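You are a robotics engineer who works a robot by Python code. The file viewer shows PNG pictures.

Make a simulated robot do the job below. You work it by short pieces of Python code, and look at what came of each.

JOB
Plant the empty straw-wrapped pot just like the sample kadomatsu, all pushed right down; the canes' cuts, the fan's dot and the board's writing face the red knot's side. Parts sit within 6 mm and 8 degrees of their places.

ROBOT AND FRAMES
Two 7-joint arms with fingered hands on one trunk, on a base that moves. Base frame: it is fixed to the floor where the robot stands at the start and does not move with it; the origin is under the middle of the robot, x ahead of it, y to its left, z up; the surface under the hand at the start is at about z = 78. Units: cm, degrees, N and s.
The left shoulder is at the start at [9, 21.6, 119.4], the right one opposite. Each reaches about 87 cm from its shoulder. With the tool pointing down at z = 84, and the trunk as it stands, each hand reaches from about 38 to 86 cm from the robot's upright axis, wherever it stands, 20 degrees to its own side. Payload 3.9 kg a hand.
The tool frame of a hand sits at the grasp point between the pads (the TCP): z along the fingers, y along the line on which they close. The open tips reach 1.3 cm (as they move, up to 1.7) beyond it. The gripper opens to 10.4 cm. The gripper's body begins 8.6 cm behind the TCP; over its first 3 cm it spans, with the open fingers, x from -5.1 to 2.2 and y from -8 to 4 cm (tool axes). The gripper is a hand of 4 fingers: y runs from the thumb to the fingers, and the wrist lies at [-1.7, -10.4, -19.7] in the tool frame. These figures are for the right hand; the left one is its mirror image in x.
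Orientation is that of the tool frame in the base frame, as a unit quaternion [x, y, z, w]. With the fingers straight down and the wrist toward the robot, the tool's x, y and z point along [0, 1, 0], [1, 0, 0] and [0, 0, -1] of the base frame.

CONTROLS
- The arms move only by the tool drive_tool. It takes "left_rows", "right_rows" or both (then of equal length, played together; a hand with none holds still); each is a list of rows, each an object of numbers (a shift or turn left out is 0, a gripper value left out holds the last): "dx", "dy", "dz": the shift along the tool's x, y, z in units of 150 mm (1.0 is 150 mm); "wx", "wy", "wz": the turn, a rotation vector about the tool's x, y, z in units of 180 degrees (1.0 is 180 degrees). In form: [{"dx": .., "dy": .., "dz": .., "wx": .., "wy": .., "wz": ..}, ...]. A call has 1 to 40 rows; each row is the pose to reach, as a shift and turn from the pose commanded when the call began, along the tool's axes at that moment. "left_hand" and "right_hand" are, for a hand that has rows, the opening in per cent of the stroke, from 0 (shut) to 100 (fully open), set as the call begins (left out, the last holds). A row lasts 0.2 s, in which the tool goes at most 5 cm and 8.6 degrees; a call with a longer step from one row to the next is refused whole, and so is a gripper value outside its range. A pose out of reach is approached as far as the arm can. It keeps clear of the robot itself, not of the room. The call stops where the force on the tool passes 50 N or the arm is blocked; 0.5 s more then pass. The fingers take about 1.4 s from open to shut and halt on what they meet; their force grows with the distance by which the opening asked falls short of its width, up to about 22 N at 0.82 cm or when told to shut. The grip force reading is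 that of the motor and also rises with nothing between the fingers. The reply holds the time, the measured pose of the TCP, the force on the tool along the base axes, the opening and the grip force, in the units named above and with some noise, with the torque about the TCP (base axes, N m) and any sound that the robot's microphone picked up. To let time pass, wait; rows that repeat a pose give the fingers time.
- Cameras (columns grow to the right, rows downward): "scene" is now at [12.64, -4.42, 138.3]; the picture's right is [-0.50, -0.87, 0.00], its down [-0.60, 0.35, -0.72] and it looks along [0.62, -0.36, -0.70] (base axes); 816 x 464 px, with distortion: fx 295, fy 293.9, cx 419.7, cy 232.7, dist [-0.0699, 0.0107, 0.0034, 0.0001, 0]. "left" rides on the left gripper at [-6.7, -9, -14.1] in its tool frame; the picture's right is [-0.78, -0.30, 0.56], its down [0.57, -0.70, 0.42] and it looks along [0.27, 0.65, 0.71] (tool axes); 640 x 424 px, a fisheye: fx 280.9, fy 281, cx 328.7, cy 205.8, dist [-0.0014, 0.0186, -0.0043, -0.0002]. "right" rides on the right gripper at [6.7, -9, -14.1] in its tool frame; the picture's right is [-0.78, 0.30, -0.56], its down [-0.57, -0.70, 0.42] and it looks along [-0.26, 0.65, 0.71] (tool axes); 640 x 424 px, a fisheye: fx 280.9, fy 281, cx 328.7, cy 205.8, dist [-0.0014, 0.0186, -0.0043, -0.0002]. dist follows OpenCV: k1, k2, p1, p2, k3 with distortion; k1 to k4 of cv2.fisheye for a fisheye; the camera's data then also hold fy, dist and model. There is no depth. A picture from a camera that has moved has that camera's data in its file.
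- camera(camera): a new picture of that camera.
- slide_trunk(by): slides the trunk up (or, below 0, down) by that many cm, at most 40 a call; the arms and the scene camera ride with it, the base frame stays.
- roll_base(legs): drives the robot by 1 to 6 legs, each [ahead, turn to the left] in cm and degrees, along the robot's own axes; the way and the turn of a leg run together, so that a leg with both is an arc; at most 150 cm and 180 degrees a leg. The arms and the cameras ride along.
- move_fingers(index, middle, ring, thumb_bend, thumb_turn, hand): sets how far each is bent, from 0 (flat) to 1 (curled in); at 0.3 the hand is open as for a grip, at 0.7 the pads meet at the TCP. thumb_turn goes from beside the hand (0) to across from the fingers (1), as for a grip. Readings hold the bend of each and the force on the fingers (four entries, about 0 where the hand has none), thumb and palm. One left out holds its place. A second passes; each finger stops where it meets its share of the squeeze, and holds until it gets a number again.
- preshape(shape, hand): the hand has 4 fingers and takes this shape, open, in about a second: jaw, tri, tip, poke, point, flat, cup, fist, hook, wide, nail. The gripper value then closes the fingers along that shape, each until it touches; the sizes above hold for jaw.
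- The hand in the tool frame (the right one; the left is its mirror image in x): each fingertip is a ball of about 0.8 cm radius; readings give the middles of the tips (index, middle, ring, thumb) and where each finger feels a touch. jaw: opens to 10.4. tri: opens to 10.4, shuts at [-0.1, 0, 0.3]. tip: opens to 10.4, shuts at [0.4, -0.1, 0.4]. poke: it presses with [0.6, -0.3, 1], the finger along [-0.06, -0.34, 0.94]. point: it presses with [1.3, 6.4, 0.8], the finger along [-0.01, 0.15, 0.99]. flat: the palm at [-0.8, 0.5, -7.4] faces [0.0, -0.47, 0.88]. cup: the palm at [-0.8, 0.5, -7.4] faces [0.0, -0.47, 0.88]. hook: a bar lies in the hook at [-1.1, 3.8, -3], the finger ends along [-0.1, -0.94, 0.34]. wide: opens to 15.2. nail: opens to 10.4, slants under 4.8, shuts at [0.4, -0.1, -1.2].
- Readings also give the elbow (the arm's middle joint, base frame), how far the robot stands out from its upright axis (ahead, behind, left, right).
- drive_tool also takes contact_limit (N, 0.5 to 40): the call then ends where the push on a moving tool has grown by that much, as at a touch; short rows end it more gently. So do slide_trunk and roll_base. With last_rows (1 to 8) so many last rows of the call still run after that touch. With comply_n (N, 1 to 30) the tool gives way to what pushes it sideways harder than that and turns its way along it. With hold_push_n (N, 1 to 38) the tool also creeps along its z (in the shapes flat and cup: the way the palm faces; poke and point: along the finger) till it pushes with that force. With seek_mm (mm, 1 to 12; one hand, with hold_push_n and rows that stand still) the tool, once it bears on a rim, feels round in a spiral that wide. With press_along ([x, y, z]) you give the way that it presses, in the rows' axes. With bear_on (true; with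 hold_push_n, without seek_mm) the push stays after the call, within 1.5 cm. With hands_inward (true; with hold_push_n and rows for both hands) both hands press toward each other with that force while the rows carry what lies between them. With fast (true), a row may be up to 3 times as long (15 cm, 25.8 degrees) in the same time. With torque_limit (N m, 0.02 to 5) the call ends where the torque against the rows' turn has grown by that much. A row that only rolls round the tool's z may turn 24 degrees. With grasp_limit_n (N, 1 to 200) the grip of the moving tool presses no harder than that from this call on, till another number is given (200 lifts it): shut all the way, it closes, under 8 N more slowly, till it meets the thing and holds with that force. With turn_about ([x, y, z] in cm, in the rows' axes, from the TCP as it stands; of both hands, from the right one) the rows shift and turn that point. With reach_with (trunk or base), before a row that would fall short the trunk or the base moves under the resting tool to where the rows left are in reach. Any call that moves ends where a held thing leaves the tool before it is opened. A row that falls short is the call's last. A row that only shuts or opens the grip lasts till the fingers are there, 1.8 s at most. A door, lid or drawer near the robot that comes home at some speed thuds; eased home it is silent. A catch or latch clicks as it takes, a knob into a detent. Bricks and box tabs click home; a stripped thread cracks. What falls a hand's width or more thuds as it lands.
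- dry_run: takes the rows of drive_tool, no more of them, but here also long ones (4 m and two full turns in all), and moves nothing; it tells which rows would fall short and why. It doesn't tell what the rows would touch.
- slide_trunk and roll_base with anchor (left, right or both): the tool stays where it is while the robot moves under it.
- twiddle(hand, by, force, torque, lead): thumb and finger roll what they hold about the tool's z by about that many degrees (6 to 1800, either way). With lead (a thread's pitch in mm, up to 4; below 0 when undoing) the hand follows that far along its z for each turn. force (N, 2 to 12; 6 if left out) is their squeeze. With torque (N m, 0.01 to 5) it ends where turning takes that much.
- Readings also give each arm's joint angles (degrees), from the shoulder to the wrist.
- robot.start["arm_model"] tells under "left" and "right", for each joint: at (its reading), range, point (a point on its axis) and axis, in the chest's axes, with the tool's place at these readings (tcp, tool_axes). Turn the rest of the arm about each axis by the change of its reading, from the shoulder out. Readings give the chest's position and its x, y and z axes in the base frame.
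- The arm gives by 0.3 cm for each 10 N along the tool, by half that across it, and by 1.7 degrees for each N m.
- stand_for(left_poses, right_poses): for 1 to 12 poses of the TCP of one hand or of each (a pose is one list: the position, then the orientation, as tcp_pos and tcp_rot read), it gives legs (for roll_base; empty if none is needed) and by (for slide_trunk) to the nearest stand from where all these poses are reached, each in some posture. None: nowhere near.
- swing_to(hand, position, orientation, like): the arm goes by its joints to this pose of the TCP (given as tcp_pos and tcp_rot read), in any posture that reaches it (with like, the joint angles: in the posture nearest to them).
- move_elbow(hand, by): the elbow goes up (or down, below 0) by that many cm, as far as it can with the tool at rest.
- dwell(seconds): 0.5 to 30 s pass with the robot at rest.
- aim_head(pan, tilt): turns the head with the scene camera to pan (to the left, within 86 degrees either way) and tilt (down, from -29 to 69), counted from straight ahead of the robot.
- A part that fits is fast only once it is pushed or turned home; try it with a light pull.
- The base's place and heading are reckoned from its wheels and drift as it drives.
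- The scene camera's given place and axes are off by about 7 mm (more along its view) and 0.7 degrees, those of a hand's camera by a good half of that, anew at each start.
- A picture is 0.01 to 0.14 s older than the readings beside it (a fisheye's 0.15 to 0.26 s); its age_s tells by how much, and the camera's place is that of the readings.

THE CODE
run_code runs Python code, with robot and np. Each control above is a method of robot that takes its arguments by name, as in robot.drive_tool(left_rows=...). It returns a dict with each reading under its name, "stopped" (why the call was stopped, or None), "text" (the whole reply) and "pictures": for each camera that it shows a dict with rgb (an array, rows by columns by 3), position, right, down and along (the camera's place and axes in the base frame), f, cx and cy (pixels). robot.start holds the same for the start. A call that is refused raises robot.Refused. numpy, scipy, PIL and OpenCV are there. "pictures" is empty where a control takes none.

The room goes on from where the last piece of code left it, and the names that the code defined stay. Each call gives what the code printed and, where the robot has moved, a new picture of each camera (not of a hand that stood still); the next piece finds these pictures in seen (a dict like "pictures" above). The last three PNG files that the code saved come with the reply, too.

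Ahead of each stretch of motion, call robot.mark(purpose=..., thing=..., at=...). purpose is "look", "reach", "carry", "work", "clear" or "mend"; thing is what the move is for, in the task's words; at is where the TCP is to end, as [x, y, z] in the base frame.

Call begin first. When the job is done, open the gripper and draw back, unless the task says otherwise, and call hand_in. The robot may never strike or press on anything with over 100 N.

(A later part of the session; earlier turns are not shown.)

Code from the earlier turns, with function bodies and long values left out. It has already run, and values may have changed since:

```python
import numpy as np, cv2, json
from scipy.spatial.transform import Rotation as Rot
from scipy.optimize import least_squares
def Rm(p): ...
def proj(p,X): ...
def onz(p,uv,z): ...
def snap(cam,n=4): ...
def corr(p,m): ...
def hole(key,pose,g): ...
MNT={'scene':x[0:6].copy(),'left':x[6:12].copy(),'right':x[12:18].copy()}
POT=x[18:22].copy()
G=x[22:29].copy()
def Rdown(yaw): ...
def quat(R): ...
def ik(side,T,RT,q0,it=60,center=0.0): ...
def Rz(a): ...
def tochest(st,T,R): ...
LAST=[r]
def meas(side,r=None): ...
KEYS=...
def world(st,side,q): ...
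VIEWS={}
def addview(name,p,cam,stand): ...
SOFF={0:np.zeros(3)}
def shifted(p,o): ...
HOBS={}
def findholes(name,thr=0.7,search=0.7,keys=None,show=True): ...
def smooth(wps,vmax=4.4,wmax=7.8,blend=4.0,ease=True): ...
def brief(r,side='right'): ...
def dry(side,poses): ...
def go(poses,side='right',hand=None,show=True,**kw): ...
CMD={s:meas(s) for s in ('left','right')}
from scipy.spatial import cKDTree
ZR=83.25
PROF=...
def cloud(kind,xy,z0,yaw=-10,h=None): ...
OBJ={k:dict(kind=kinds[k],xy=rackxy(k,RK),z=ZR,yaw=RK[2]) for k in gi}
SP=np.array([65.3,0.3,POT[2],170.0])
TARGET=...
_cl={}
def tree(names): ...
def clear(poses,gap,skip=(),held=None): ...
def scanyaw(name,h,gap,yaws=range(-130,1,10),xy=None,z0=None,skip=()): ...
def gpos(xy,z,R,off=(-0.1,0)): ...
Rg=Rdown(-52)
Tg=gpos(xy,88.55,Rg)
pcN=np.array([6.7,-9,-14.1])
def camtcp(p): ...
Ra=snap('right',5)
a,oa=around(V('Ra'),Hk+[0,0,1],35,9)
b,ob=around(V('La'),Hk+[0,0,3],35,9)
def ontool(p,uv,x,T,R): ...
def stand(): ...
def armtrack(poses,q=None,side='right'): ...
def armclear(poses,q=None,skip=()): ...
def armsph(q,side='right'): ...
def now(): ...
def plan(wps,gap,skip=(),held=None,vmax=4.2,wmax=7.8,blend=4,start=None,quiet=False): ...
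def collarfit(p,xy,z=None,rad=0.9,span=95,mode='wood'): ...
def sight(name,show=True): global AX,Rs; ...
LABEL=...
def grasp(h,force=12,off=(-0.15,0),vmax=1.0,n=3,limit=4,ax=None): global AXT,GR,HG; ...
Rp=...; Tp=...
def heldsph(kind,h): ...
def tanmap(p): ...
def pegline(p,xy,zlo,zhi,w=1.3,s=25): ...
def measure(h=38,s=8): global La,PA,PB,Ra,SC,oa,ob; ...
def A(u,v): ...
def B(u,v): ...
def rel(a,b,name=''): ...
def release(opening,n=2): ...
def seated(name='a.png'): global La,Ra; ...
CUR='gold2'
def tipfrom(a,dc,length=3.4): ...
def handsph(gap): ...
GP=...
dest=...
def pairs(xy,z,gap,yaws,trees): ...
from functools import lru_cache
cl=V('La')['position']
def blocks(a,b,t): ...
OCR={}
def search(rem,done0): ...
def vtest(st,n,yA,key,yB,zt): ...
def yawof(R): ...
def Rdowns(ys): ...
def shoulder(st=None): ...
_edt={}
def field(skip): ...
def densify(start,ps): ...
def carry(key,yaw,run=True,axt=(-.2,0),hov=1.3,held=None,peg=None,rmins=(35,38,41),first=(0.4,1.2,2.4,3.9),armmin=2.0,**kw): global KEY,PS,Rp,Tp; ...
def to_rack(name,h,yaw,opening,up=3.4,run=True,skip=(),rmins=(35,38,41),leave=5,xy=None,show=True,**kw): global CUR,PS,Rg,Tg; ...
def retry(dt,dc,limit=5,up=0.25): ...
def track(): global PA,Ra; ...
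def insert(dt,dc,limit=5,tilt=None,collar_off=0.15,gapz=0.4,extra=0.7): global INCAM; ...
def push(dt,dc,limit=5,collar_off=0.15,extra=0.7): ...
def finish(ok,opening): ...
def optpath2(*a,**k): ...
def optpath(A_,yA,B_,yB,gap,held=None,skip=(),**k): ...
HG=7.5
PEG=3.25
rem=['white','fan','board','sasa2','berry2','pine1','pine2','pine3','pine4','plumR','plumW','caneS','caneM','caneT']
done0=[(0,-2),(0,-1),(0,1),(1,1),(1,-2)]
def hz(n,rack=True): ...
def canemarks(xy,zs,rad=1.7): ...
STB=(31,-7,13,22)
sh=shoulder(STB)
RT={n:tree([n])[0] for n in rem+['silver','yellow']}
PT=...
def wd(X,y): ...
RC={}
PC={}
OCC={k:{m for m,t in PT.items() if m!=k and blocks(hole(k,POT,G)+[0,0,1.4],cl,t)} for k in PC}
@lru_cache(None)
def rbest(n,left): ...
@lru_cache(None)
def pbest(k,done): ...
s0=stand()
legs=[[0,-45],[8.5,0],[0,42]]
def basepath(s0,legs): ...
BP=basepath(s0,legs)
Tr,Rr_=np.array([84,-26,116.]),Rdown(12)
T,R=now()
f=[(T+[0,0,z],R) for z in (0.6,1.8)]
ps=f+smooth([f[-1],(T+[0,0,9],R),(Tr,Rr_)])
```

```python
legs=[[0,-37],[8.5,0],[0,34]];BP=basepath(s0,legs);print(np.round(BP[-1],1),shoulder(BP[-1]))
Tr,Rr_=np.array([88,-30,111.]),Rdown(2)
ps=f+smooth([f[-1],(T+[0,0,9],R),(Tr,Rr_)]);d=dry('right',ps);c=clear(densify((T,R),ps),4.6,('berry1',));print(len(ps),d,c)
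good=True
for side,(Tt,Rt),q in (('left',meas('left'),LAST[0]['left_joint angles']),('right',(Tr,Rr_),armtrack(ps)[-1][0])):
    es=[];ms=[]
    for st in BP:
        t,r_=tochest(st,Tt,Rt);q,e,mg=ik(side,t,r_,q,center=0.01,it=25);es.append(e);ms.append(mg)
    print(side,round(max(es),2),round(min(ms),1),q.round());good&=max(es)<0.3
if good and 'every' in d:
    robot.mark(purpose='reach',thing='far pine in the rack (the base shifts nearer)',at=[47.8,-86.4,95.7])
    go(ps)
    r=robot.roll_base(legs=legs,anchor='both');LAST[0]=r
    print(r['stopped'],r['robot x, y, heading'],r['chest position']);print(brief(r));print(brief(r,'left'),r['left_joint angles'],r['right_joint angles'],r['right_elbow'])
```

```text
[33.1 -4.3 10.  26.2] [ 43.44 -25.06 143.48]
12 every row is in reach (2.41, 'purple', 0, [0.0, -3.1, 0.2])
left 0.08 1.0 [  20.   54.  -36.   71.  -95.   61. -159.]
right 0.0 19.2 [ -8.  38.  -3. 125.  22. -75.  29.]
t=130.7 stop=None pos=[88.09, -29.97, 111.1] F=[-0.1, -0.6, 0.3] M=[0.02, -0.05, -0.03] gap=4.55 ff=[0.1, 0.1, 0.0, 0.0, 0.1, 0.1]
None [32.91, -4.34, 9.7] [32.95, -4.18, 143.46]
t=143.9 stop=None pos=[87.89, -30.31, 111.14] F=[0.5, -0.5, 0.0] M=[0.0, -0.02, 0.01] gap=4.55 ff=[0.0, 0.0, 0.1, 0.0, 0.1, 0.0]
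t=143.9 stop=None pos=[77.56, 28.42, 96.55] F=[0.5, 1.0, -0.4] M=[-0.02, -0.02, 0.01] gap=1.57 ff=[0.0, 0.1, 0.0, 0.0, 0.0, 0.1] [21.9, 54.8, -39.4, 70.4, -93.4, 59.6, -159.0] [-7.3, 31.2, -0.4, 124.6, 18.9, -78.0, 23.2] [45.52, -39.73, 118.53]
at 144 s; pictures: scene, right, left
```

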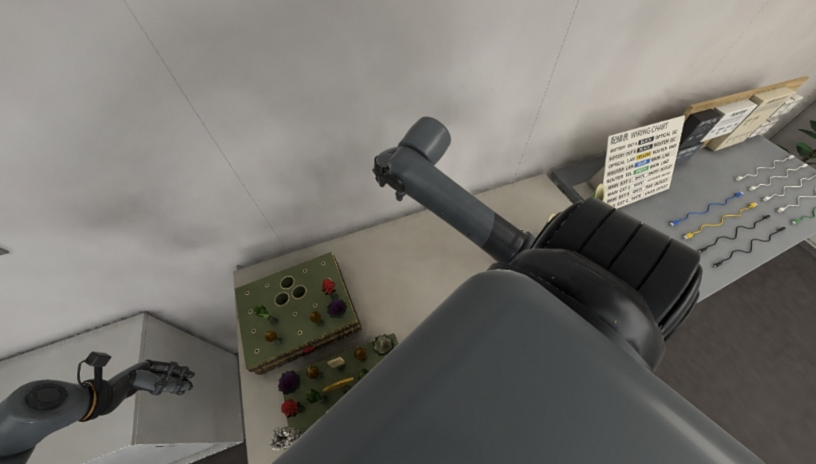

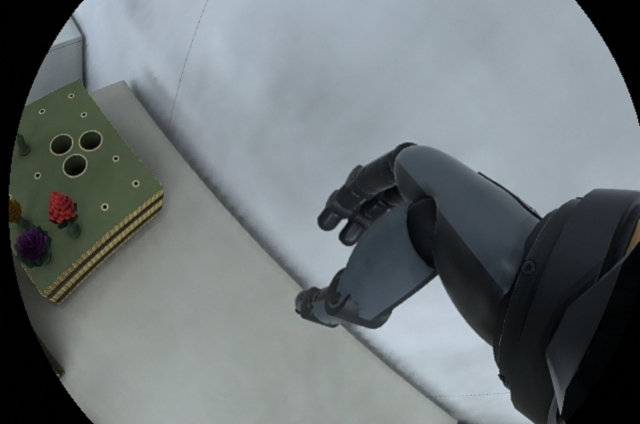

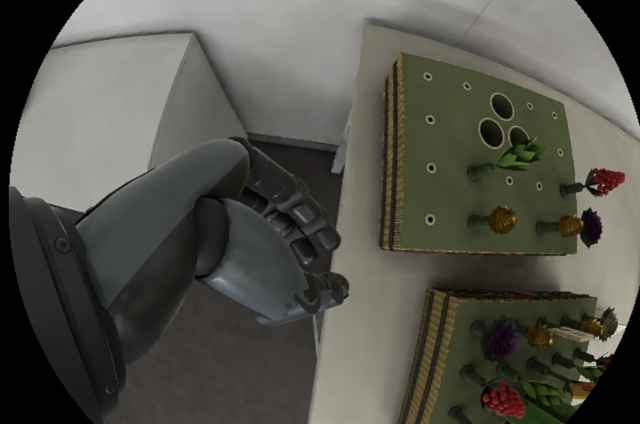

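```python
S8=snap('scene',4);L8=snap('left',4);R8b=snap('right',4);SOFF[2]=np.zeros(3)
free=[k for k in KEYS if k not in done0]
for n,p,c in (('S8',S8,'scene'),('L8',L8,'left'),('R8b',R8b,'right')): addview(n,p,c,2);findholes(n,search=1.2,keys=free)
def f(o):
    r=[]
    for n in ('S8','L8','R8b'):
        p=shifted(corr(VIEWS[n]['p'],MNT[VIEWS[n]['cam']]),o);ks=list(HOBS[n])
        r.append((np.array([onz(p,[HOBS[n][k]],POT[2])[0]-hole(k,POT,G) for k in ks])[:,:2]).ravel()/0.05)
    return np.r_[np.concatenate(r),o[2]/0.3]
o=least_squares(f,np.zeros(3),loss='soft_l1').x;print('offset',o)
piv=np.array([60,-20.]);Ri=Rz(-o[2])[:2,:2]
tr_=lambda xy: Ri@(np.array(xy[:2])-o[:2]-piv)+piv
for P in (POT,SP): P[:2]=tr_(P);P[3]-=o[2]
for ob_ in OBJ.values(): ob_['xy']=tr_(ob_['xy']);ob_['yaw']-=o[2]
for k in (0,1):
    SOFF[k]=np.r_[Ri@(SOFF[k][:2]-o[:2]),SOFF[k][2]-o[2]]
SOFF[2]=np.zeros(3);STAND=2
def addview(name,p,cam,stand_=None): VIEWS[name]=dict(p=p,cam=cam,stand=STAND)
for n in ('S8','L8','R8b'): findholes(n,keys=free)
print(POT,OBJ['pine4']['xy'])
_fh=findholes
def findholes(name,thr=0.7,search=0.7,keys=None,show=True): return _fh(name,thr,search,keys or [k for k in KEYS if k not in PLANTED],show)
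PLANTED=list(done0)
_rel=release
def release(opening,n=2): _rel(opening,n);PLANTED.append(KEY)
scanyaw('pine4',12.5,5.4,yaws=range(-90,-19,10))
to_rack('pine4',12.5,-50,52,leave=0,up=3.6,run=False)
```

```text
S8 13 offset [ 0.04 -0.  ] sd [0.03 0.03] q 0.83
L8 12 offset [0.11 0.02] sd [0.02 0.02] q 0.83
R8b 10 offset [-0.06 -0.1 ] sd [0.01 0.01] q 0.82
offset [ 0.04 -0.08  0.18]
S8 13 offset [-0.    0.01] sd [0.04 0.02] q 0.83
L8 12 offset [0.07 0.04] sd [0.01 0.02] q 0.83
R8b 10 offset [-0.09 -0.08] sd [0.02 0.02] q 0.82
[78.59  5.39 86.8  -8.8 ] [ 47.55 -86.25]
-90 (-0.42, 'plumW', 0, [0.0, -3.7, -1.8])
-80 (0.01, 'plumW', 0, [0.0, -3.7, -2.3])
-70 (0.55, 'plumW', 0, [0.0, -3.7, -2.3])
-60 (1.15, 'plumW', 0, [0.0, -3.6, -2.8])
-50 (1.76, 'plumW', 0, [0.0, -3.6, -2.8])
-40 (2.38, 'plumW', 0, [0.0, -3.6, -2.8])
-30 (2.04, 'caneS', 0, [1.1, 3.9, -1.7])
-20 (1.56, 'caneS', 0, [1.1, 3.9, -1.3])
[[88.0, -30.0, 111.0, 2.0], [81.0, -46.0, 116.0, -8.0], [70.0, -60.0, 118.0, -22.0], [58.0, -75.0, 115.0, -37.0], [48.0, -86.0, 101.0, -50.0]]
23 rows; every row is in reach | leave (29.71, 'purple', 0, [0.0, -3.5, 0.2]) | way (2.16, 'plumW', 56, [0.0, -3.5, 0.2]) | grip (1.67, 'plumW', 0, [0.0, -3.6, -2.8]) | arm (10.0, 'caneT', 23, [45.0, -77.0, 117.0])
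at 144 s; pictures: scene
```

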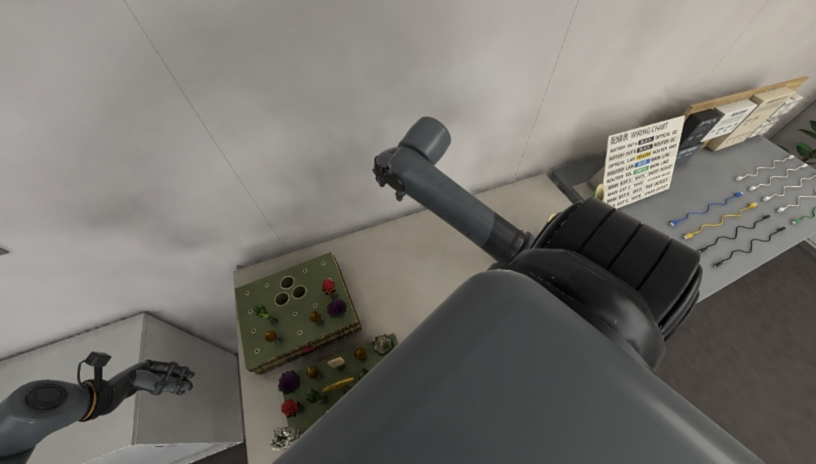

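```python
def to_rack(name,h,yaw,opening,up=3.4,run=True,skip=(),rmins=(35,38,41),leave=5,xy=None,show=True,margin=3.8,**kw):
    global Tg,Rg,CUR,PS
    o=OBJ[name];Rg=Rdown(yaw);Tg=gpos(o['xy'] if xy is None else xy,ZR+h,Rg);T,R=now();prev=CUR;g=opening*.104;g2=max(g,LAST[0]['right_finger_gap'])
    for rmin in rmins:
        W=optpath(T,yawof(R),Tg+[0,0,up],yaw,g2,None,(),rmin=rmin,liftmin=leave,overmin=4,margin=margin,**kw);CMD['right']=(T,R)
        rest=[(w[:3],Rdown(w[3])) for w in W[1:]]+[(Tg+[0,0,up],Rg)]
        if leave:
            f=[(T+[0,0,z],R) for z in (0.6,1.8)];ps=f+smooth([f[-1],(W[0,:3],R)]+rest,4.2,8.0,3.5)
        else: ps=smooth([(T,R)]+rest,4.2,8.0,3.5)
        dense=densify((T,R),ps);c=clear(dense[:15],g2,(prev,)+skip);c2=clear(dense[12:],g,(name,)+skip);c3=clear([(Tg+[0,0,z],Rg) for z in (0,1,2,3)],g,(name,)+skip);a=armclear(ps+[(Tg,Rg)])[0];d=dry('right',ps+[(Tg,Rg)])
        print(W.round().tolist());print(len(ps),'rows;',d,'| leave',c[:2],'| way',c2[:3],'| grip',c3[:2],'| arm',a[:3])
        if 'every row' in d: break
    PS=ps
    if run and 'every row' in d and min(c[0],c2[0])>0.1 and a[0]>1.5:
        robot.mark(purpose='reach',thing=LABEL[name]+' in the rack',at=[float(v) for v in Tg]);CUR=name
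        go(ps,hand=opening);sight(name,show);return True
    return False
to_rack('pine4',12.5,-46,52,leave=0,up=3.6)
```

```text
[[88.0, -30.0, 111.0, 2.0], [81.0, -46.0, 116.0, -9.0], [71.0, -61.0, 118.0, -21.0], [58.0, -75.0, 117.0, -34.0], [48.0, -86.0, 103.0, -46.0]]
21 rows; every row is in reach | leave (23.44, 'caneM') | way (2.39, 'plumW', 50) | grip (1.91, 'plumW') | arm (10.9, 'caneT', 21)
t=148.6 stop=None pos=[47.4, -86.28, 99.2] F=[-0.2, 0.7, -0.4] M=[0.02, 0.03, -0.04] gap=5.32 ff=[0.0, 0.1, 0.1, 0.1, 0.1, 0.0]
collar [ 47.64 -86.21] vs model [0.08 0.03] fit 0.028 cam tcp [ 47.51 -86.26  99.14]
at 149 s; pictures: scene, right, a.png
```

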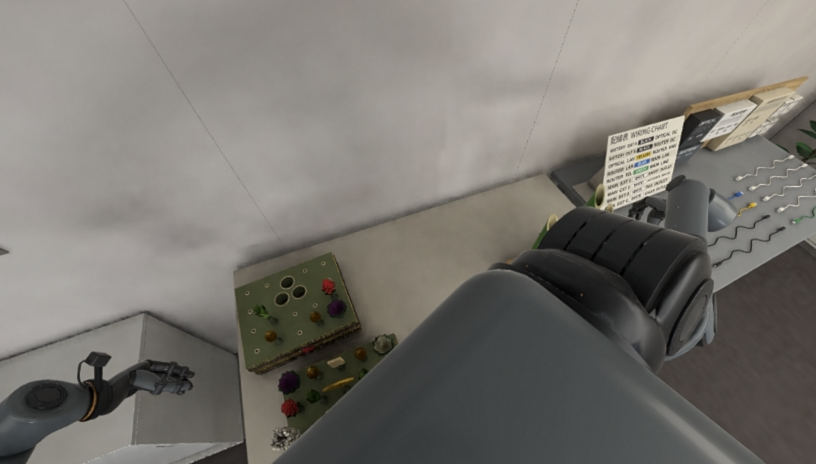

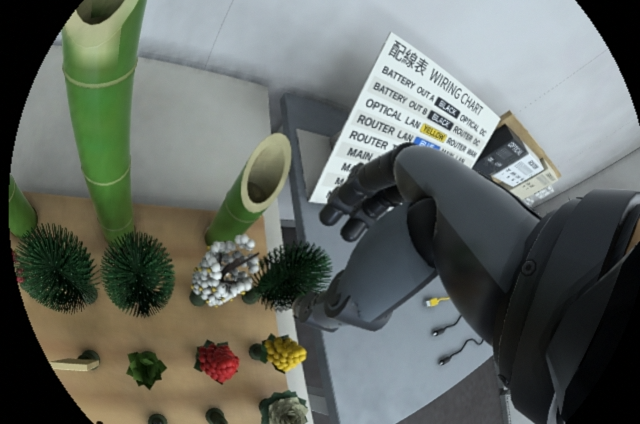

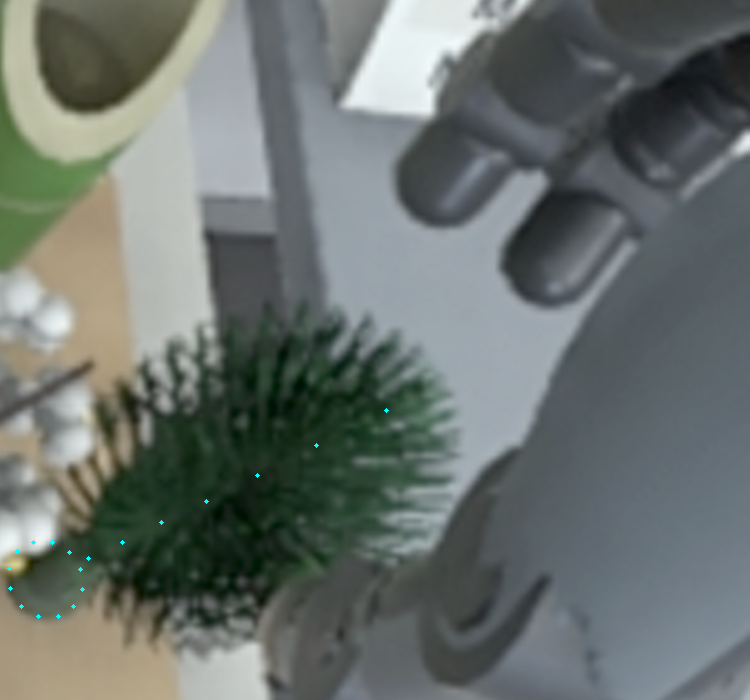

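```python
addview('RsP4',Rs,'right')
ok=grasp(12.3,ax=(AX+OBJ['pine4']['xy'])/2,n=4,limit=3)
```

```text
t=150.5 stop=None pos=[47.66, -86.16, 95.63] F=[-0.5, 1.0, 0.4] M=[0.0, -0.01, 0.0] gap=5.32 ff=[0.0, 0.0, 0.0, 0.1, 0.0, 0.0]
t=152.2 stop=None pos=[47.65, -86.16, 95.6] F=[0.5, -0.4, -0.2] M=[-0.01, -0.03, 0.01] gap=3.85 ff=[4.8, 6.2, 0.0, 0.1, 11.1, 0.0] mean [-0.13, 0.02, 0.02]
tips [[0.91, 2.64, 0.42], [-1.11, 2.86, 0.37], [-2.95, -0.69, -6.05], [0.07, -2.91, 0.4]] touch [[0.56, 2.18, 0.37], [-1.1, 2.19, 0.37], None, [0.06, -2.37, 0.45]]
at 152 s; pictures: scene, right
```

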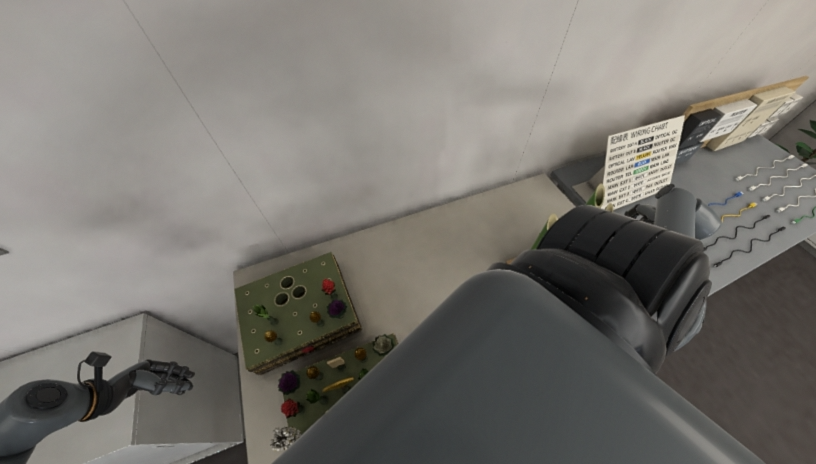

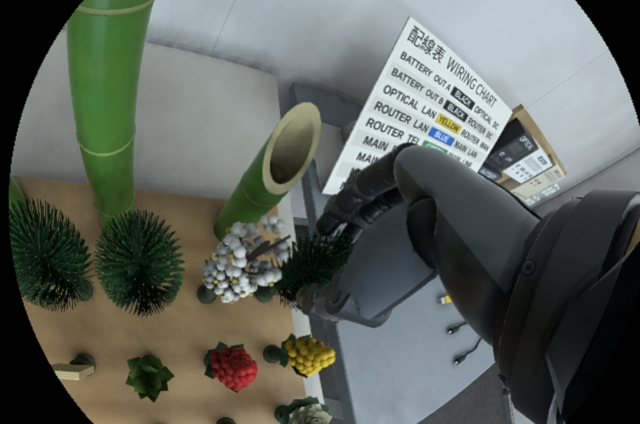

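```python
PROF['pine']=[(0,.9),(1,.6),(3.3,.6),(3.8,2.3),(6,2.35),(8.5,2.6),(11,2.4),(14.6,2.3),(15.2,2.0),(15.25,.1)]
PROF['plum']=[(0,.9),(1,.6),(3.3,.6),(5.3,.3),(5.5,1.9),(15.2,1.9),(15.5,1.7),(15.55,.1)];_cl.clear();_edt.clear()
def drylong(ps):
    if len(ps)<=40: return dry('right',ps)
    k=len(ps)-40;drop=set(np.linspace(1,len(ps)-3,k).round().astype(int));return dry('right',[p for i,p in enumerate(ps) if i not in drop][:40])
def carry(key,yaw,run=True,axt=(-.2,0),hov=1.5,held=None,peg=None,rmins=(35,38,41),first=(0.4,1.2,2.4,3.9),armmin=2.0,margin=3.2,look=True,**kw):
    global Tp,Rp,KEY,PS
    name=CUR;peg=PEG if peg is None else peg
    KEY=key;X=hole(key,POT,G);Rp=Rdown(yaw);Tp=gpos(X[:2],X[2]+HG+peg+hov,Rp,axt);T,R=now()
    held=heldsph(OBJ[name]['kind'],HG) if held is None else held;gap=LAST[0]['right_finger_gap']+.3
    for rmin in rmins:
        W=optpath(T,yawof(R),Tp,yaw,gap,held,(name,),rmin=rmin,liftmin=first[-1]+3,margin=margin,**kw)
        f=[(T+[0,0,z],R) for z in first];rest=[(w[:3],Rdown(w[3])) for w in W[1:]]+[(Tp,Rp)];CMD['right']=(T,R)
        for v in (4.2,4.85):
            ps=f+smooth([f[-1],(W[0,:3],R)]+rest,v,8.2,3.5);parts=[ps]
            if len(ps)<=40: break
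        if len(ps)>40:
            p1=f+smooth([f[-1],(W[0,:3],R)],4.2);p2=smooth([p1[-1]]+rest,4.6,8.2,3.5);ps=p1+p2;parts=[p1,p2]
        down=[(Tp-[0,0,z],Rp) for z in np.linspace(0,peg+hov,5)]
        c=clear(densify((T,R),ps)[12:],gap,(name,),held);c2=clear(down,gap+1,(name,));a=armclear(ps+down,skip=(name,))[0];d=drylong(ps+down[-1:])
        print(W.round().tolist());print(len(ps),'rows;',d,'| way',c,'| seat',c2[:2],'| arm',a)
        if 'every row' in d: break
    PS=parts
    if run and 'every row' in d and c[0]>0.3 and a[0]>armmin:
        robot.mark(purpose='carry',thing=LABEL[name]+' to its hole in the empty pot',at=[float(v) for v in Tp-[0,0,peg+hov]])
        for p_ in parts:
            r=go(p_)
            if r['stopped']: return False
        print('tips',r['right_fingertips'],'elbow',r['right_elbow'])
        if look: measure()
        return True
    return False
HG=12.35
carry((3,2),30)
```

```text
[[48.0, -86.0, 115.0, -46.0], [68.0, -75.0, 125.0, -27.0], [83.0, -46.0, 122.0, -6.0], [92.0, -16.0, 117.0, 12.0], [97.0, 14.0, 109.0, 30.0]]
40 rows; every row is in reach | way (1.5, 'plumW', 0, [-0.2, 0.0, 4.0]) | seat (8.08, 'sasa1') | arm (10.7, 'caneT', 0, [45.0, -78.0, 118.0])
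t=160.7 stop=None pos=[96.75, 14.19, 104.47] F=[0.4, -0.5, -0.7] M=[-0.03, 0.01, -0.04] gap=3.82 ff=[4.6, 5.9, 0.0, 0.1, 10.1, 0.1]
tips [[1.03, 2.5, 0.47], [-1.14, 2.65, 0.43], [-2.96, -0.39, -6.49], [0.07, -2.91, 0.4]] elbow [66.43, -19.57, 125.07]
holes seen 7 12
at 161 s; pictures: scene, right, a.png
```

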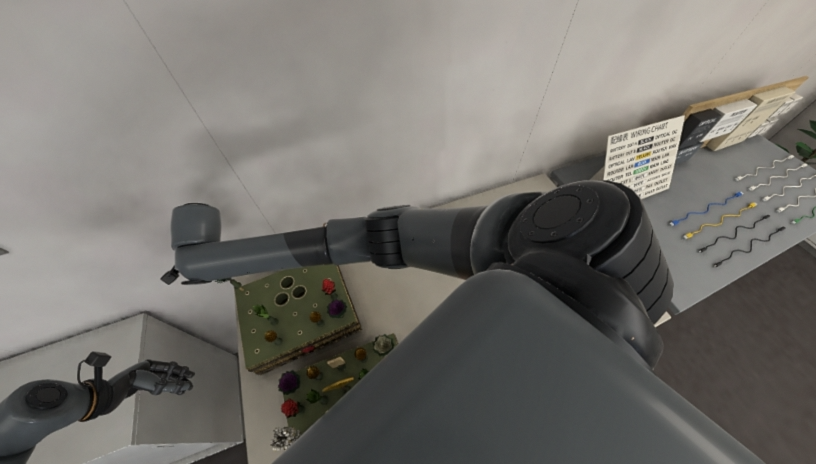

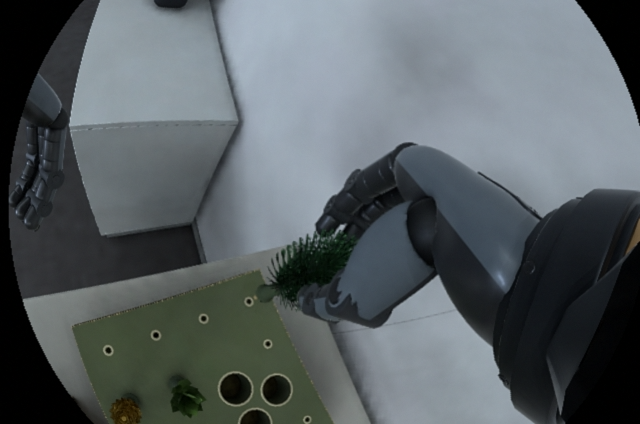

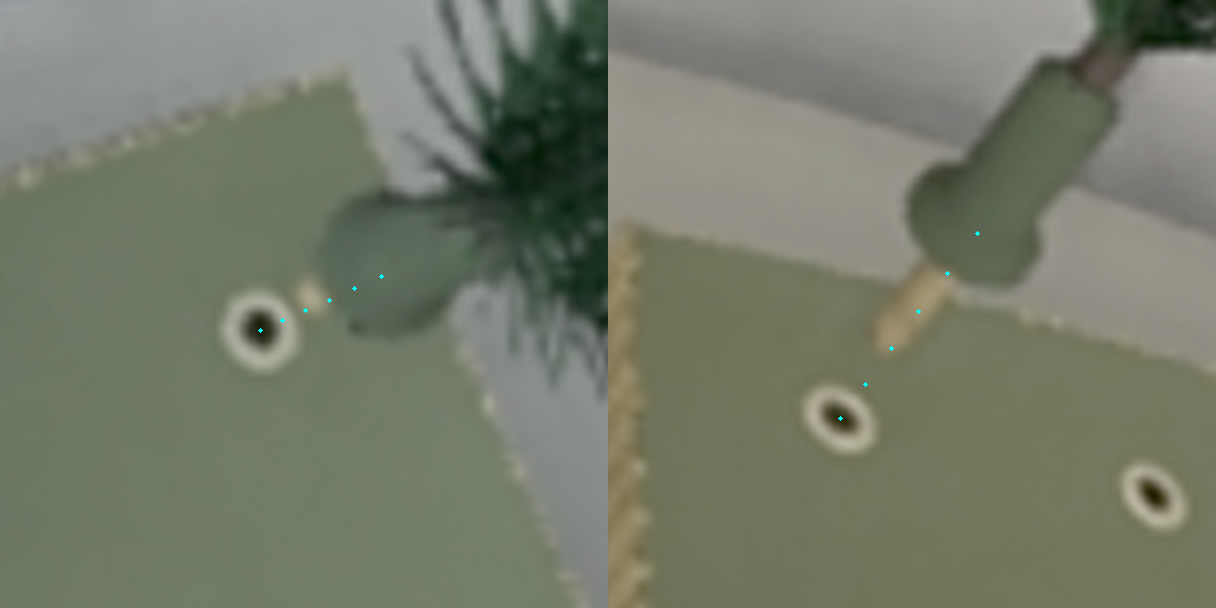

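```python
dt=rel((298,300),(879,353),'tip');dc=rel((387,265),(974,226),'collar');print(camtcp(Ra)[0]-hole(KEY,POT,G))
finish(insert(dt,dc),52)
scanyaw('plumW',13.2,4.7,yaws=range(-90,1,10))
```

```text
tip [0.01 0.15 1.87] [0.03, 0.03]
collar [0.09 0.07 5.08] [0.04, 0.04]
[-0.6   0.57 17.31]
second look: tip [0.   0.09 0.33] collar [ 0.08 -0.    3.53] 7
stopped [96.96, 14.09, 102.39] F=[0.3, -0.4, 1.3] M=[0.0, 0.0, -0.02] gap=3.72 ff=[5.2, 5.8, 0.0, 0.0, 10.9, 0.0] | tip [ 0.11 -0.02 -0.07] collar [ 0.19 -0.11  3.13]
holes seen 7 11
-90 (-0.68, 'pine4', 0, [-1.1, 4.8, -2.0])
-80 (-0.73, 'pine4', 0, [-1.1, 4.8, -2.0])
-70 (-0.77, 'pine4', 0, [-1.1, 4.6, -1.6])
-60 (-0.23, 'pine4', 0, [-1.1, 4.4, -1.1])
-50 (0.47, 'pine4', 0, [-1.2, 3.7, -0.1])
-40 (0.51, 'pine4', 0, [-3.3, 2.7, -3.5])
-30 (0.68, 'pine4', 0, [-3.3, 2.7, -3.5])
-20 (0.88, 'caneS', 0, [-1.2, 4.2, -0.7])
-10 (0.78, 'caneS', 0, [-1.2, 4.2, -0.7])
0 (0.99, 'caneS', 0, [-1.2, 4.2, -0.7])
at 164 s; pictures: scene, right, a.png
```

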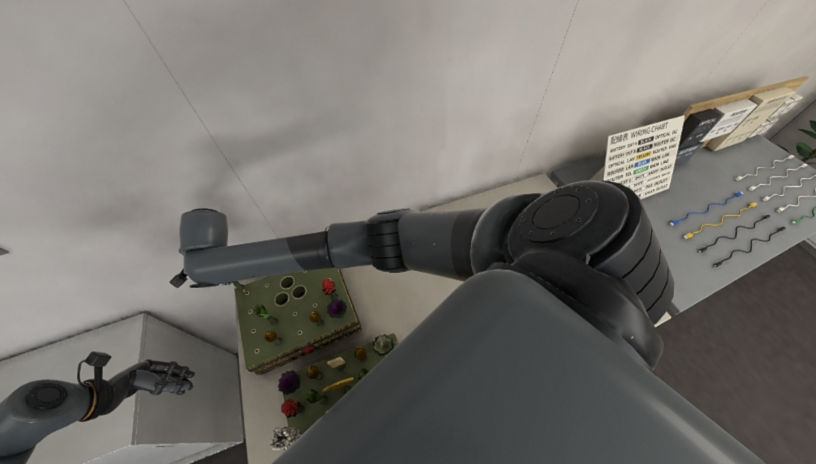

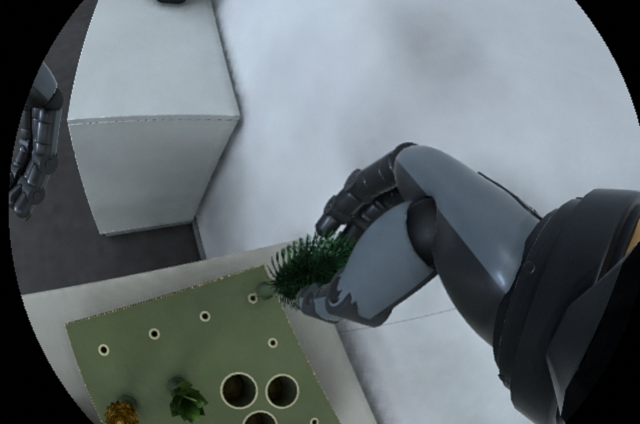

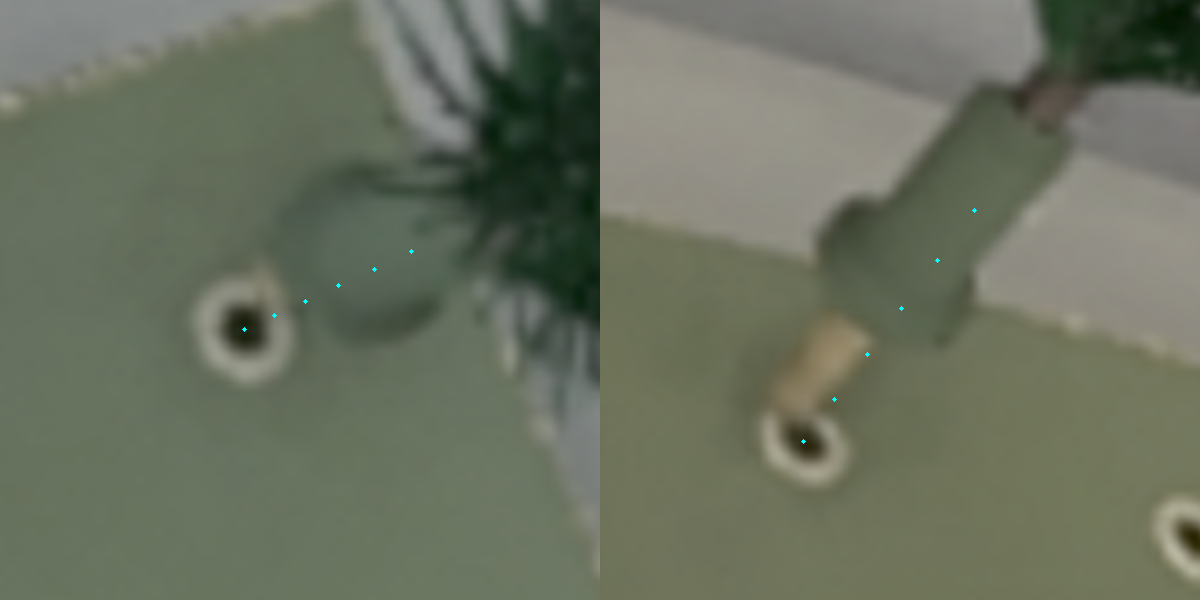

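```python
pred=[PA['position']+Rm(PA)@c for c in INCAM]
print('predicted px',(proj(PA,pred)-oa)*10,(proj(PB,pred)-ob)*10+[600,0])
dt=rel((250,292),(776,412),'tip');dc=rel((362,252),(895,272),'collar');print(camtcp(Ra)[0]-hole(KEY,POT,G),LAST[0]['right_fingertips'],LAST[0]['right_touch'],LAST[0]['right_tcp_rot'],quat(Rp))
```

```text
predicted px [[251.08 327.28]
 [362.02 284.08]] [[800.35 436.73]
 [910.51 290.01]]
tip [0.27 0.35 0.15] [0.03, 0.03]
collar [0.26 0.18 3.36] [0.01, 0.01]
[-0.56  0.13 15.59] [[0.84, 2.37, 0.37], [-1.14, 2.65, 0.43], [-2.96, -0.39, -6.49], [0.07, -2.91, 0.4]] [[0.53, 1.99, 0.38], [-1.13, 2.19, 0.45], None, [-0.09, -2.3, 0.48]] [0.498, 0.867, 0.002, 0.002] [0.5000000000000001, 0.8660254037844387, 0.0, 0.0]
at 164 s; pictures: none, as the robot has not moved
```

```python
def realign(dt,lean=(0,0),up=0.45,L=15.3):
    """lean: where the head stands relative to the tip, in x and y"""
    T,R=CMD['right'];X=hole(KEY,POT,G);tip=X+dt
    ax_=np.array([lean[0],lean[1],L]);ax_/=np.linalg.norm(ax_);rv=np.cross(ax_,[0,0,1]);Q=Rot.from_rotvec(rv).as_matrix()
    T1=tip+Q@(T-tip)-[dt[0],dt[1],0];R2=Q@R;Rh=Rot.from_rotvec(rv/2).as_matrix()@R
    robot.mark(purpose='mend',thing='centre the peg of the '+LABEL[CUR]+' over its hole',at=[float(v) for v in T1])
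    go([(T+[0,0,up+.2],R),((T+T1)/2+[0,0,up+.3],Rh),(T1+[0,0,up+.2],R2),(T1+[0,0,up],R2)],show=False);measure(h=30,s=10)
realign(dt,(-0.16,-0.37))
```

```text
holes seen 7 12
at 165 s; pictures: scene, a.png
```

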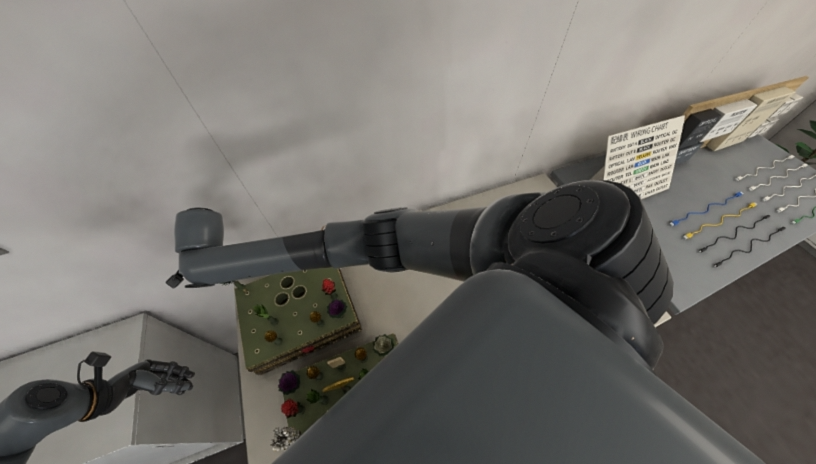

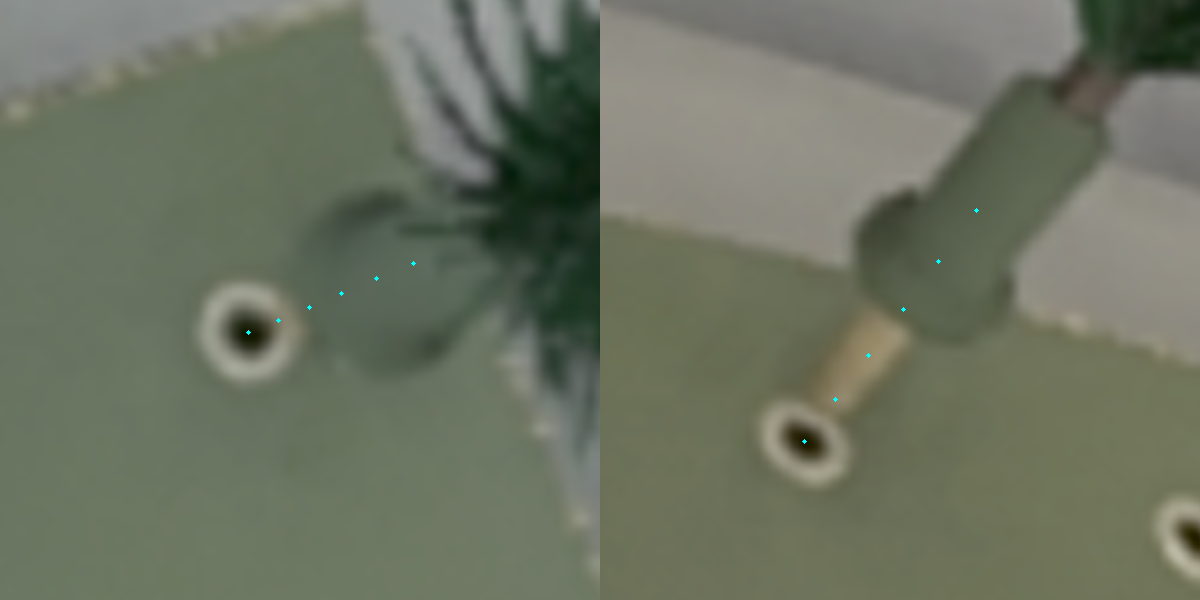

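```python
dt=rel((277,324),(817,412),'tip');dc=rel((382,283),(935,263),'collar')
def setincam(dt,dc):
    global INCAM
    X=hole(KEY,POT,G);INCAM=[Rm(PA).T@(X+d-PA['position']) for d in (dt,dc)]
setincam(dt,dc)
robot.mark(purpose='work',thing='push the pine right down into its hole',at=[97,14,99.2])
finish(push(np.r_[(dt[:2]+dc[:2])/2,dt[2]],dc,limit=3.5),52)
```

```text
tip [ 0.22 -0.07  0.36] [0.0, 0.0]
collar [ 0.12 -0.08  3.8 ] [0.0, 0.0]
stopped [96.66, 14.15, 99.41] F=[-0.4, 0.0, 0.4] M=[-0.01, 0.0, 0.02] gap=3.72 ff=[5.0, 5.7, 0.1, 0.0, 10.5, 0.1] | tip [ 0.03  0.15 -3.2 ] collar [-0.07  0.14  0.23]
open 5.39 [0.3, -0.7, -0.5]
at 170 s; pictures: scene, right, a.png
```

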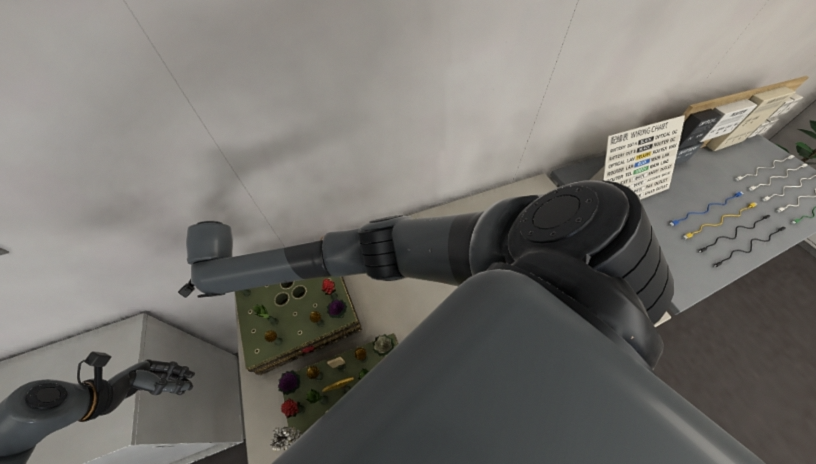

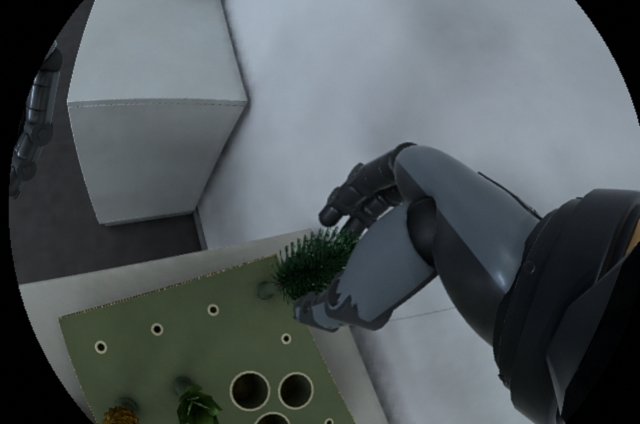

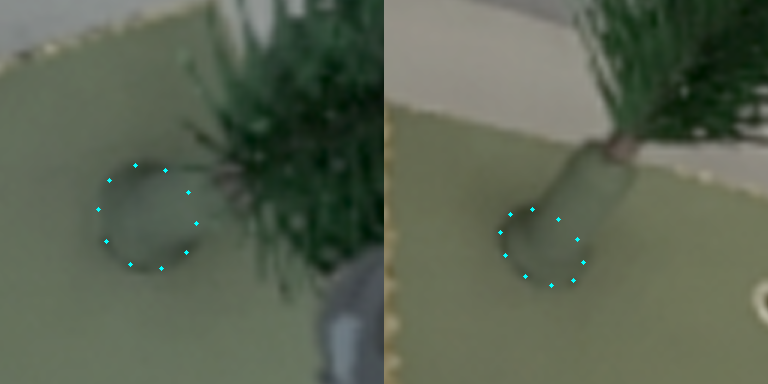

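```python
def resetsearch():
    global RC,PC,OCC,rbest,pbest,rem,sh
    sh=shoulder();rem=[n for n in rem if OBJ[n]['z']<85]
    RT={n:tree([n])[0] for n in rem+['silver','yellow']}
    PT={k:cKDTree(cloud(kd,hole(k,POT,G)[:2],POT[2],POT[3],{'cB':29.8,'cL':23.3,'cR':17.3}.get(k))) for k,kd in TARGET.items()}
    RC={};PC={}
    for n in rem:
        kd=OBJ[n]['kind'];h=hz(n);gp=GP[kd][1] if kd!='cane' else 4.6;X=np.r_[OBJ[n]['xy'],ZR+h]
        ry=[-12] if kd in('fan','board') else range(-120,61,8) if kd!='cane' else {'caneS':[-34],'caneM':[10],'caneT':[-12]}[n]
        ry=[y for y in ry if wd(X,y)<62.7 and wd(X+[0,0,8],y)>35.5] or list(ry)
        RC[n]=pairs(OBJ[n]['xy'],ZR+h,gp,ry,{m:t for m,t in RT.items() if m!=n})
        for k in dest[n]:
            if k not in PC and k not in PLANTED:
                X=hole(k,POT,G)+[0,0,hz(n,False)]
                py=[ry[0]+3] if kd in('fan','board','cane') else [y for y in range(-20,91,10) if wd(X,y)<62.5 and (y>=30 or k[1]<0 or k[0]>1)]
                PC[k]=pairs(hole(k,POT,G),X[2],gp,py,{m:t for m,t in PT.items() if m!=k})
    OCC={k:{m for m,t in PT.items() if m!=k and blocks(hole(k,POT,G)+[0,0,1.4],cl,t)} for k in PC}
    for k in PC:
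        kd=TARGET[k];h=GP[kd][0] if kd!='cane' else {'cB':30,'cL':23.5,'cR':17.5}[k]-5.2
        for y in PC[k]:
            X=hole(k,POT,G);cr=X+[0,0,h+4.4]+Rdown(y)@pcN
            OCR[k,y]={m for m,t in PT.items() if m!=k and (blocks(X+[0,0,1.2],cr,t) or blocks(X,cr,t))}
    rbest.cache_clear();pbest.cache_clear();search(rem,PLANTED)
GP['pine']=(12.8,5.3);GP['plum']=(13.2,4.7)
resetsearch()
```

```text
0.6942093828893043
('plumW', 1.4, -40, (2, -2), 2.2, 30, '', '')
('pine3', 2.0, -40, (3, 1), 2.2, -10, '', '')
('pine2', 0.8, -64, (3, -2), 2.2, 60, '', '')
('sasa2', 2.2, -24, (1, -1), 2.0, 40, '', '')
('board', 2.2, -12, (0, 0), 1.9, -9, '', 'L hidden')
('fan', 2.1, -12, (1, 0), 2.2, -9, '', '')
('white', 2.2, -80, (0, 2), 2.2, 30, '', '')
('berry2', 1.4, -24, (1, 2), 1.9, 30, '', '')
('plumR', 2.0, -40, (2, 2), 1.3, 80, '', '')
('caneS', 2.2, -34, 'cR', 1.8, -31, '', 'L hidden')
('pine1', 1.8, 56, (3, -1), 1.6, 20, '', '')
('caneM', 2.2, 10, 'cL', 2.2, 13, '', '')
('caneT', 2.2, -12, 'cB', 1.3, -9, 'R hidden', 'L hidden')
at 170 s; pictures: none, as the robot has not moved
```

```python
to_rack('plumW',13.0,-40,47,leave=6,up=3.6)
```

```text
[[97.0, 14.0, 107.0, 30.0], [92.0, -14.0, 115.0, 14.0], [83.0, -43.0, 119.0, -2.0], [67.0, -65.0, 124.0, -23.0], [49.0, -80.0, 114.0, -40.0]]
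36 rows; every row is in reach | leave (7.55, 'sasa1') | way (2.56, 'pine3', 95) | grip (1.28, 'caneS') | arm (10.3, 'caneT', 36)
t=177.3 stop=None pos=[48.88, -80.37, 99.98] F=[0.2, 0.0, 0.4] M=[0.05, -0.01, -0.02] gap=4.96 ff=[0.0, 0.0, 0.1, 0.1, 0.0, 0.1]
collar [ 49.   -80.39] vs model [ 0.17 -0.01] fit 0.021 cam tcp [ 48.87 -80.4   99.99]
at 177 s; pictures: scene, right, a.png
```

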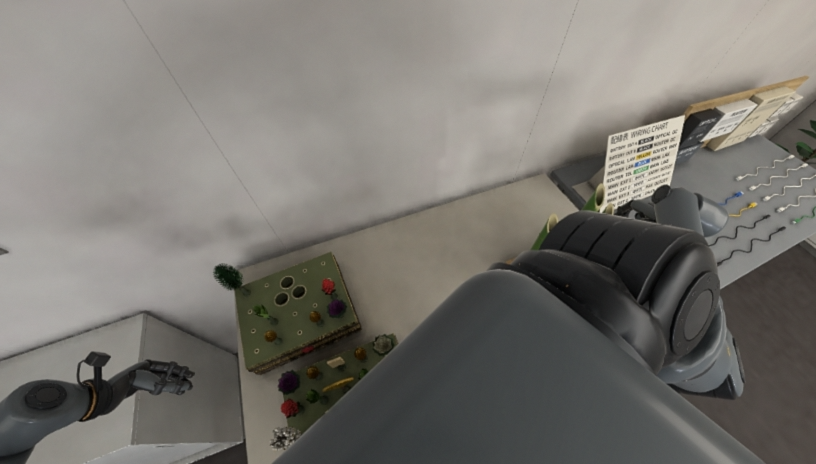

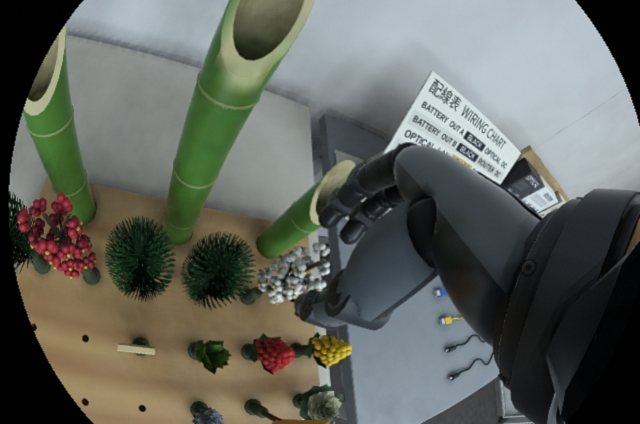

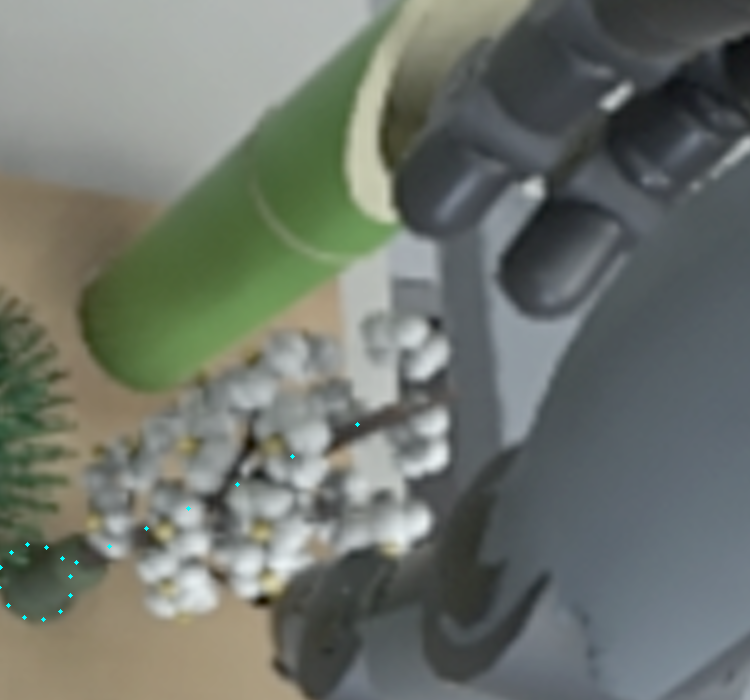

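```python
addview('RsPW',Rs,'right')
ok=grasp(13.6,ax=(AX+OBJ['plumW']['xy'])/2,n=4,limit=3)
```

```text
t=179.2 stop=None pos=[49.0, -80.41, 96.98] F=[0.1, 0.0, -0.4] M=[0.03, -0.02, 0.0] gap=4.96 ff=[0.0, 0.1, 0.0, 0.0, 0.0, 0.1]
t=181.1 stop=None pos=[49.01, -80.41, 97.02] F=[-0.2, -0.5, 1.5] M=[-0.01, -0.01, -0.01] gap=2.83 ff=[3.2, 5.4, 0.0, 0.0, 8.5, 0.1] mean [0.06, 0.02, 0.23]
tips [[0.87, 2.12, 0.48], [-1.12, 2.26, 0.45], [-2.97, -0.67, -6.06], [0.03, -2.38, 0.35]] touch [[0.54, 1.68, 0.38], [-0.98, 1.66, 0.39], None, [-0.14, -1.78, 0.23]]
at 181 s; pictures: scene, right
```

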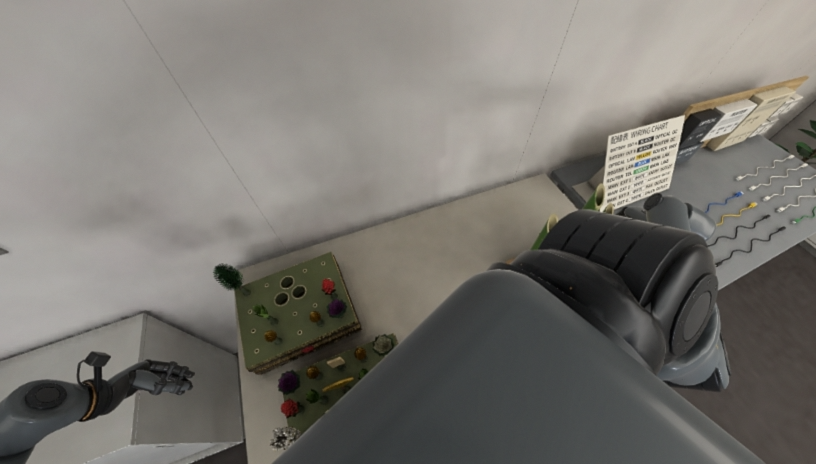

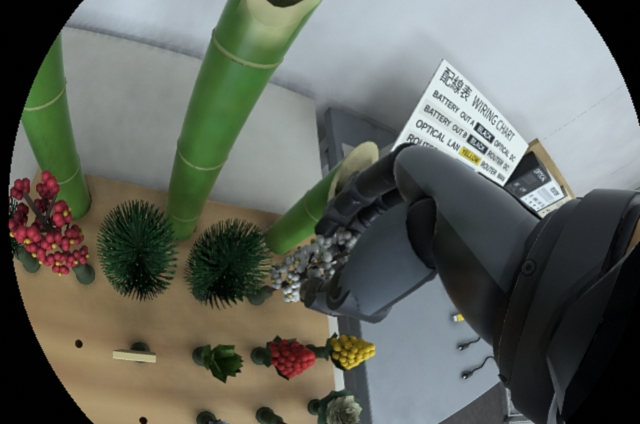

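```python
PROF['plumW']=[(0,.9),(1,.6),(3.3,.6),(6.3,.3),(6.5,1.9),(17,1.9),(17.4,1.7),(17.45,.1)];OBJ['plumW']['kind']='plumW';TARGET[(2,-2)]='plumW';GP['plumW']=(13.6,4.7)
OBJ['s(2, -2)']['kind']='plumW';_cl.clear();_edt.clear()
HG=13.7
carry((2,-2),35)
```

```text
[[49.0, -80.0, 114.0, -40.0], [61.0, -79.0, 123.0, -22.0], [74.0, -57.0, 122.0, 2.0], [84.0, -33.0, 118.0, 22.0], [88.0, -7.0, 111.0, 35.0]]
33 rows; every row is in reach | way (1.88, 'pine3', 0, [-0.2, 0.0, 6.7]) | seat (3.84, 'berry1') | arm (10.9, 'caneT', 0, [45.0, -72.0, 119.0])
t=188.4 stop=None pos=[88.16, -7.14, 105.02] F=[1.2, -0.8, -0.1] M=[0.0, -0.01, 0.03] gap=2.91 ff=[4.6, 6.2, 0.0, 0.0, 10.7, 0.1]
tips [[0.88, 2.11, 0.45], [-1.03, 2.22, 0.41], [-2.93, -0.51, -6.52], [0.03, -2.38, 0.35]] elbow [56.4, -39.64, 121.91]
holes seen 12 11
at 188 s; pictures: scene, right, a.png
```

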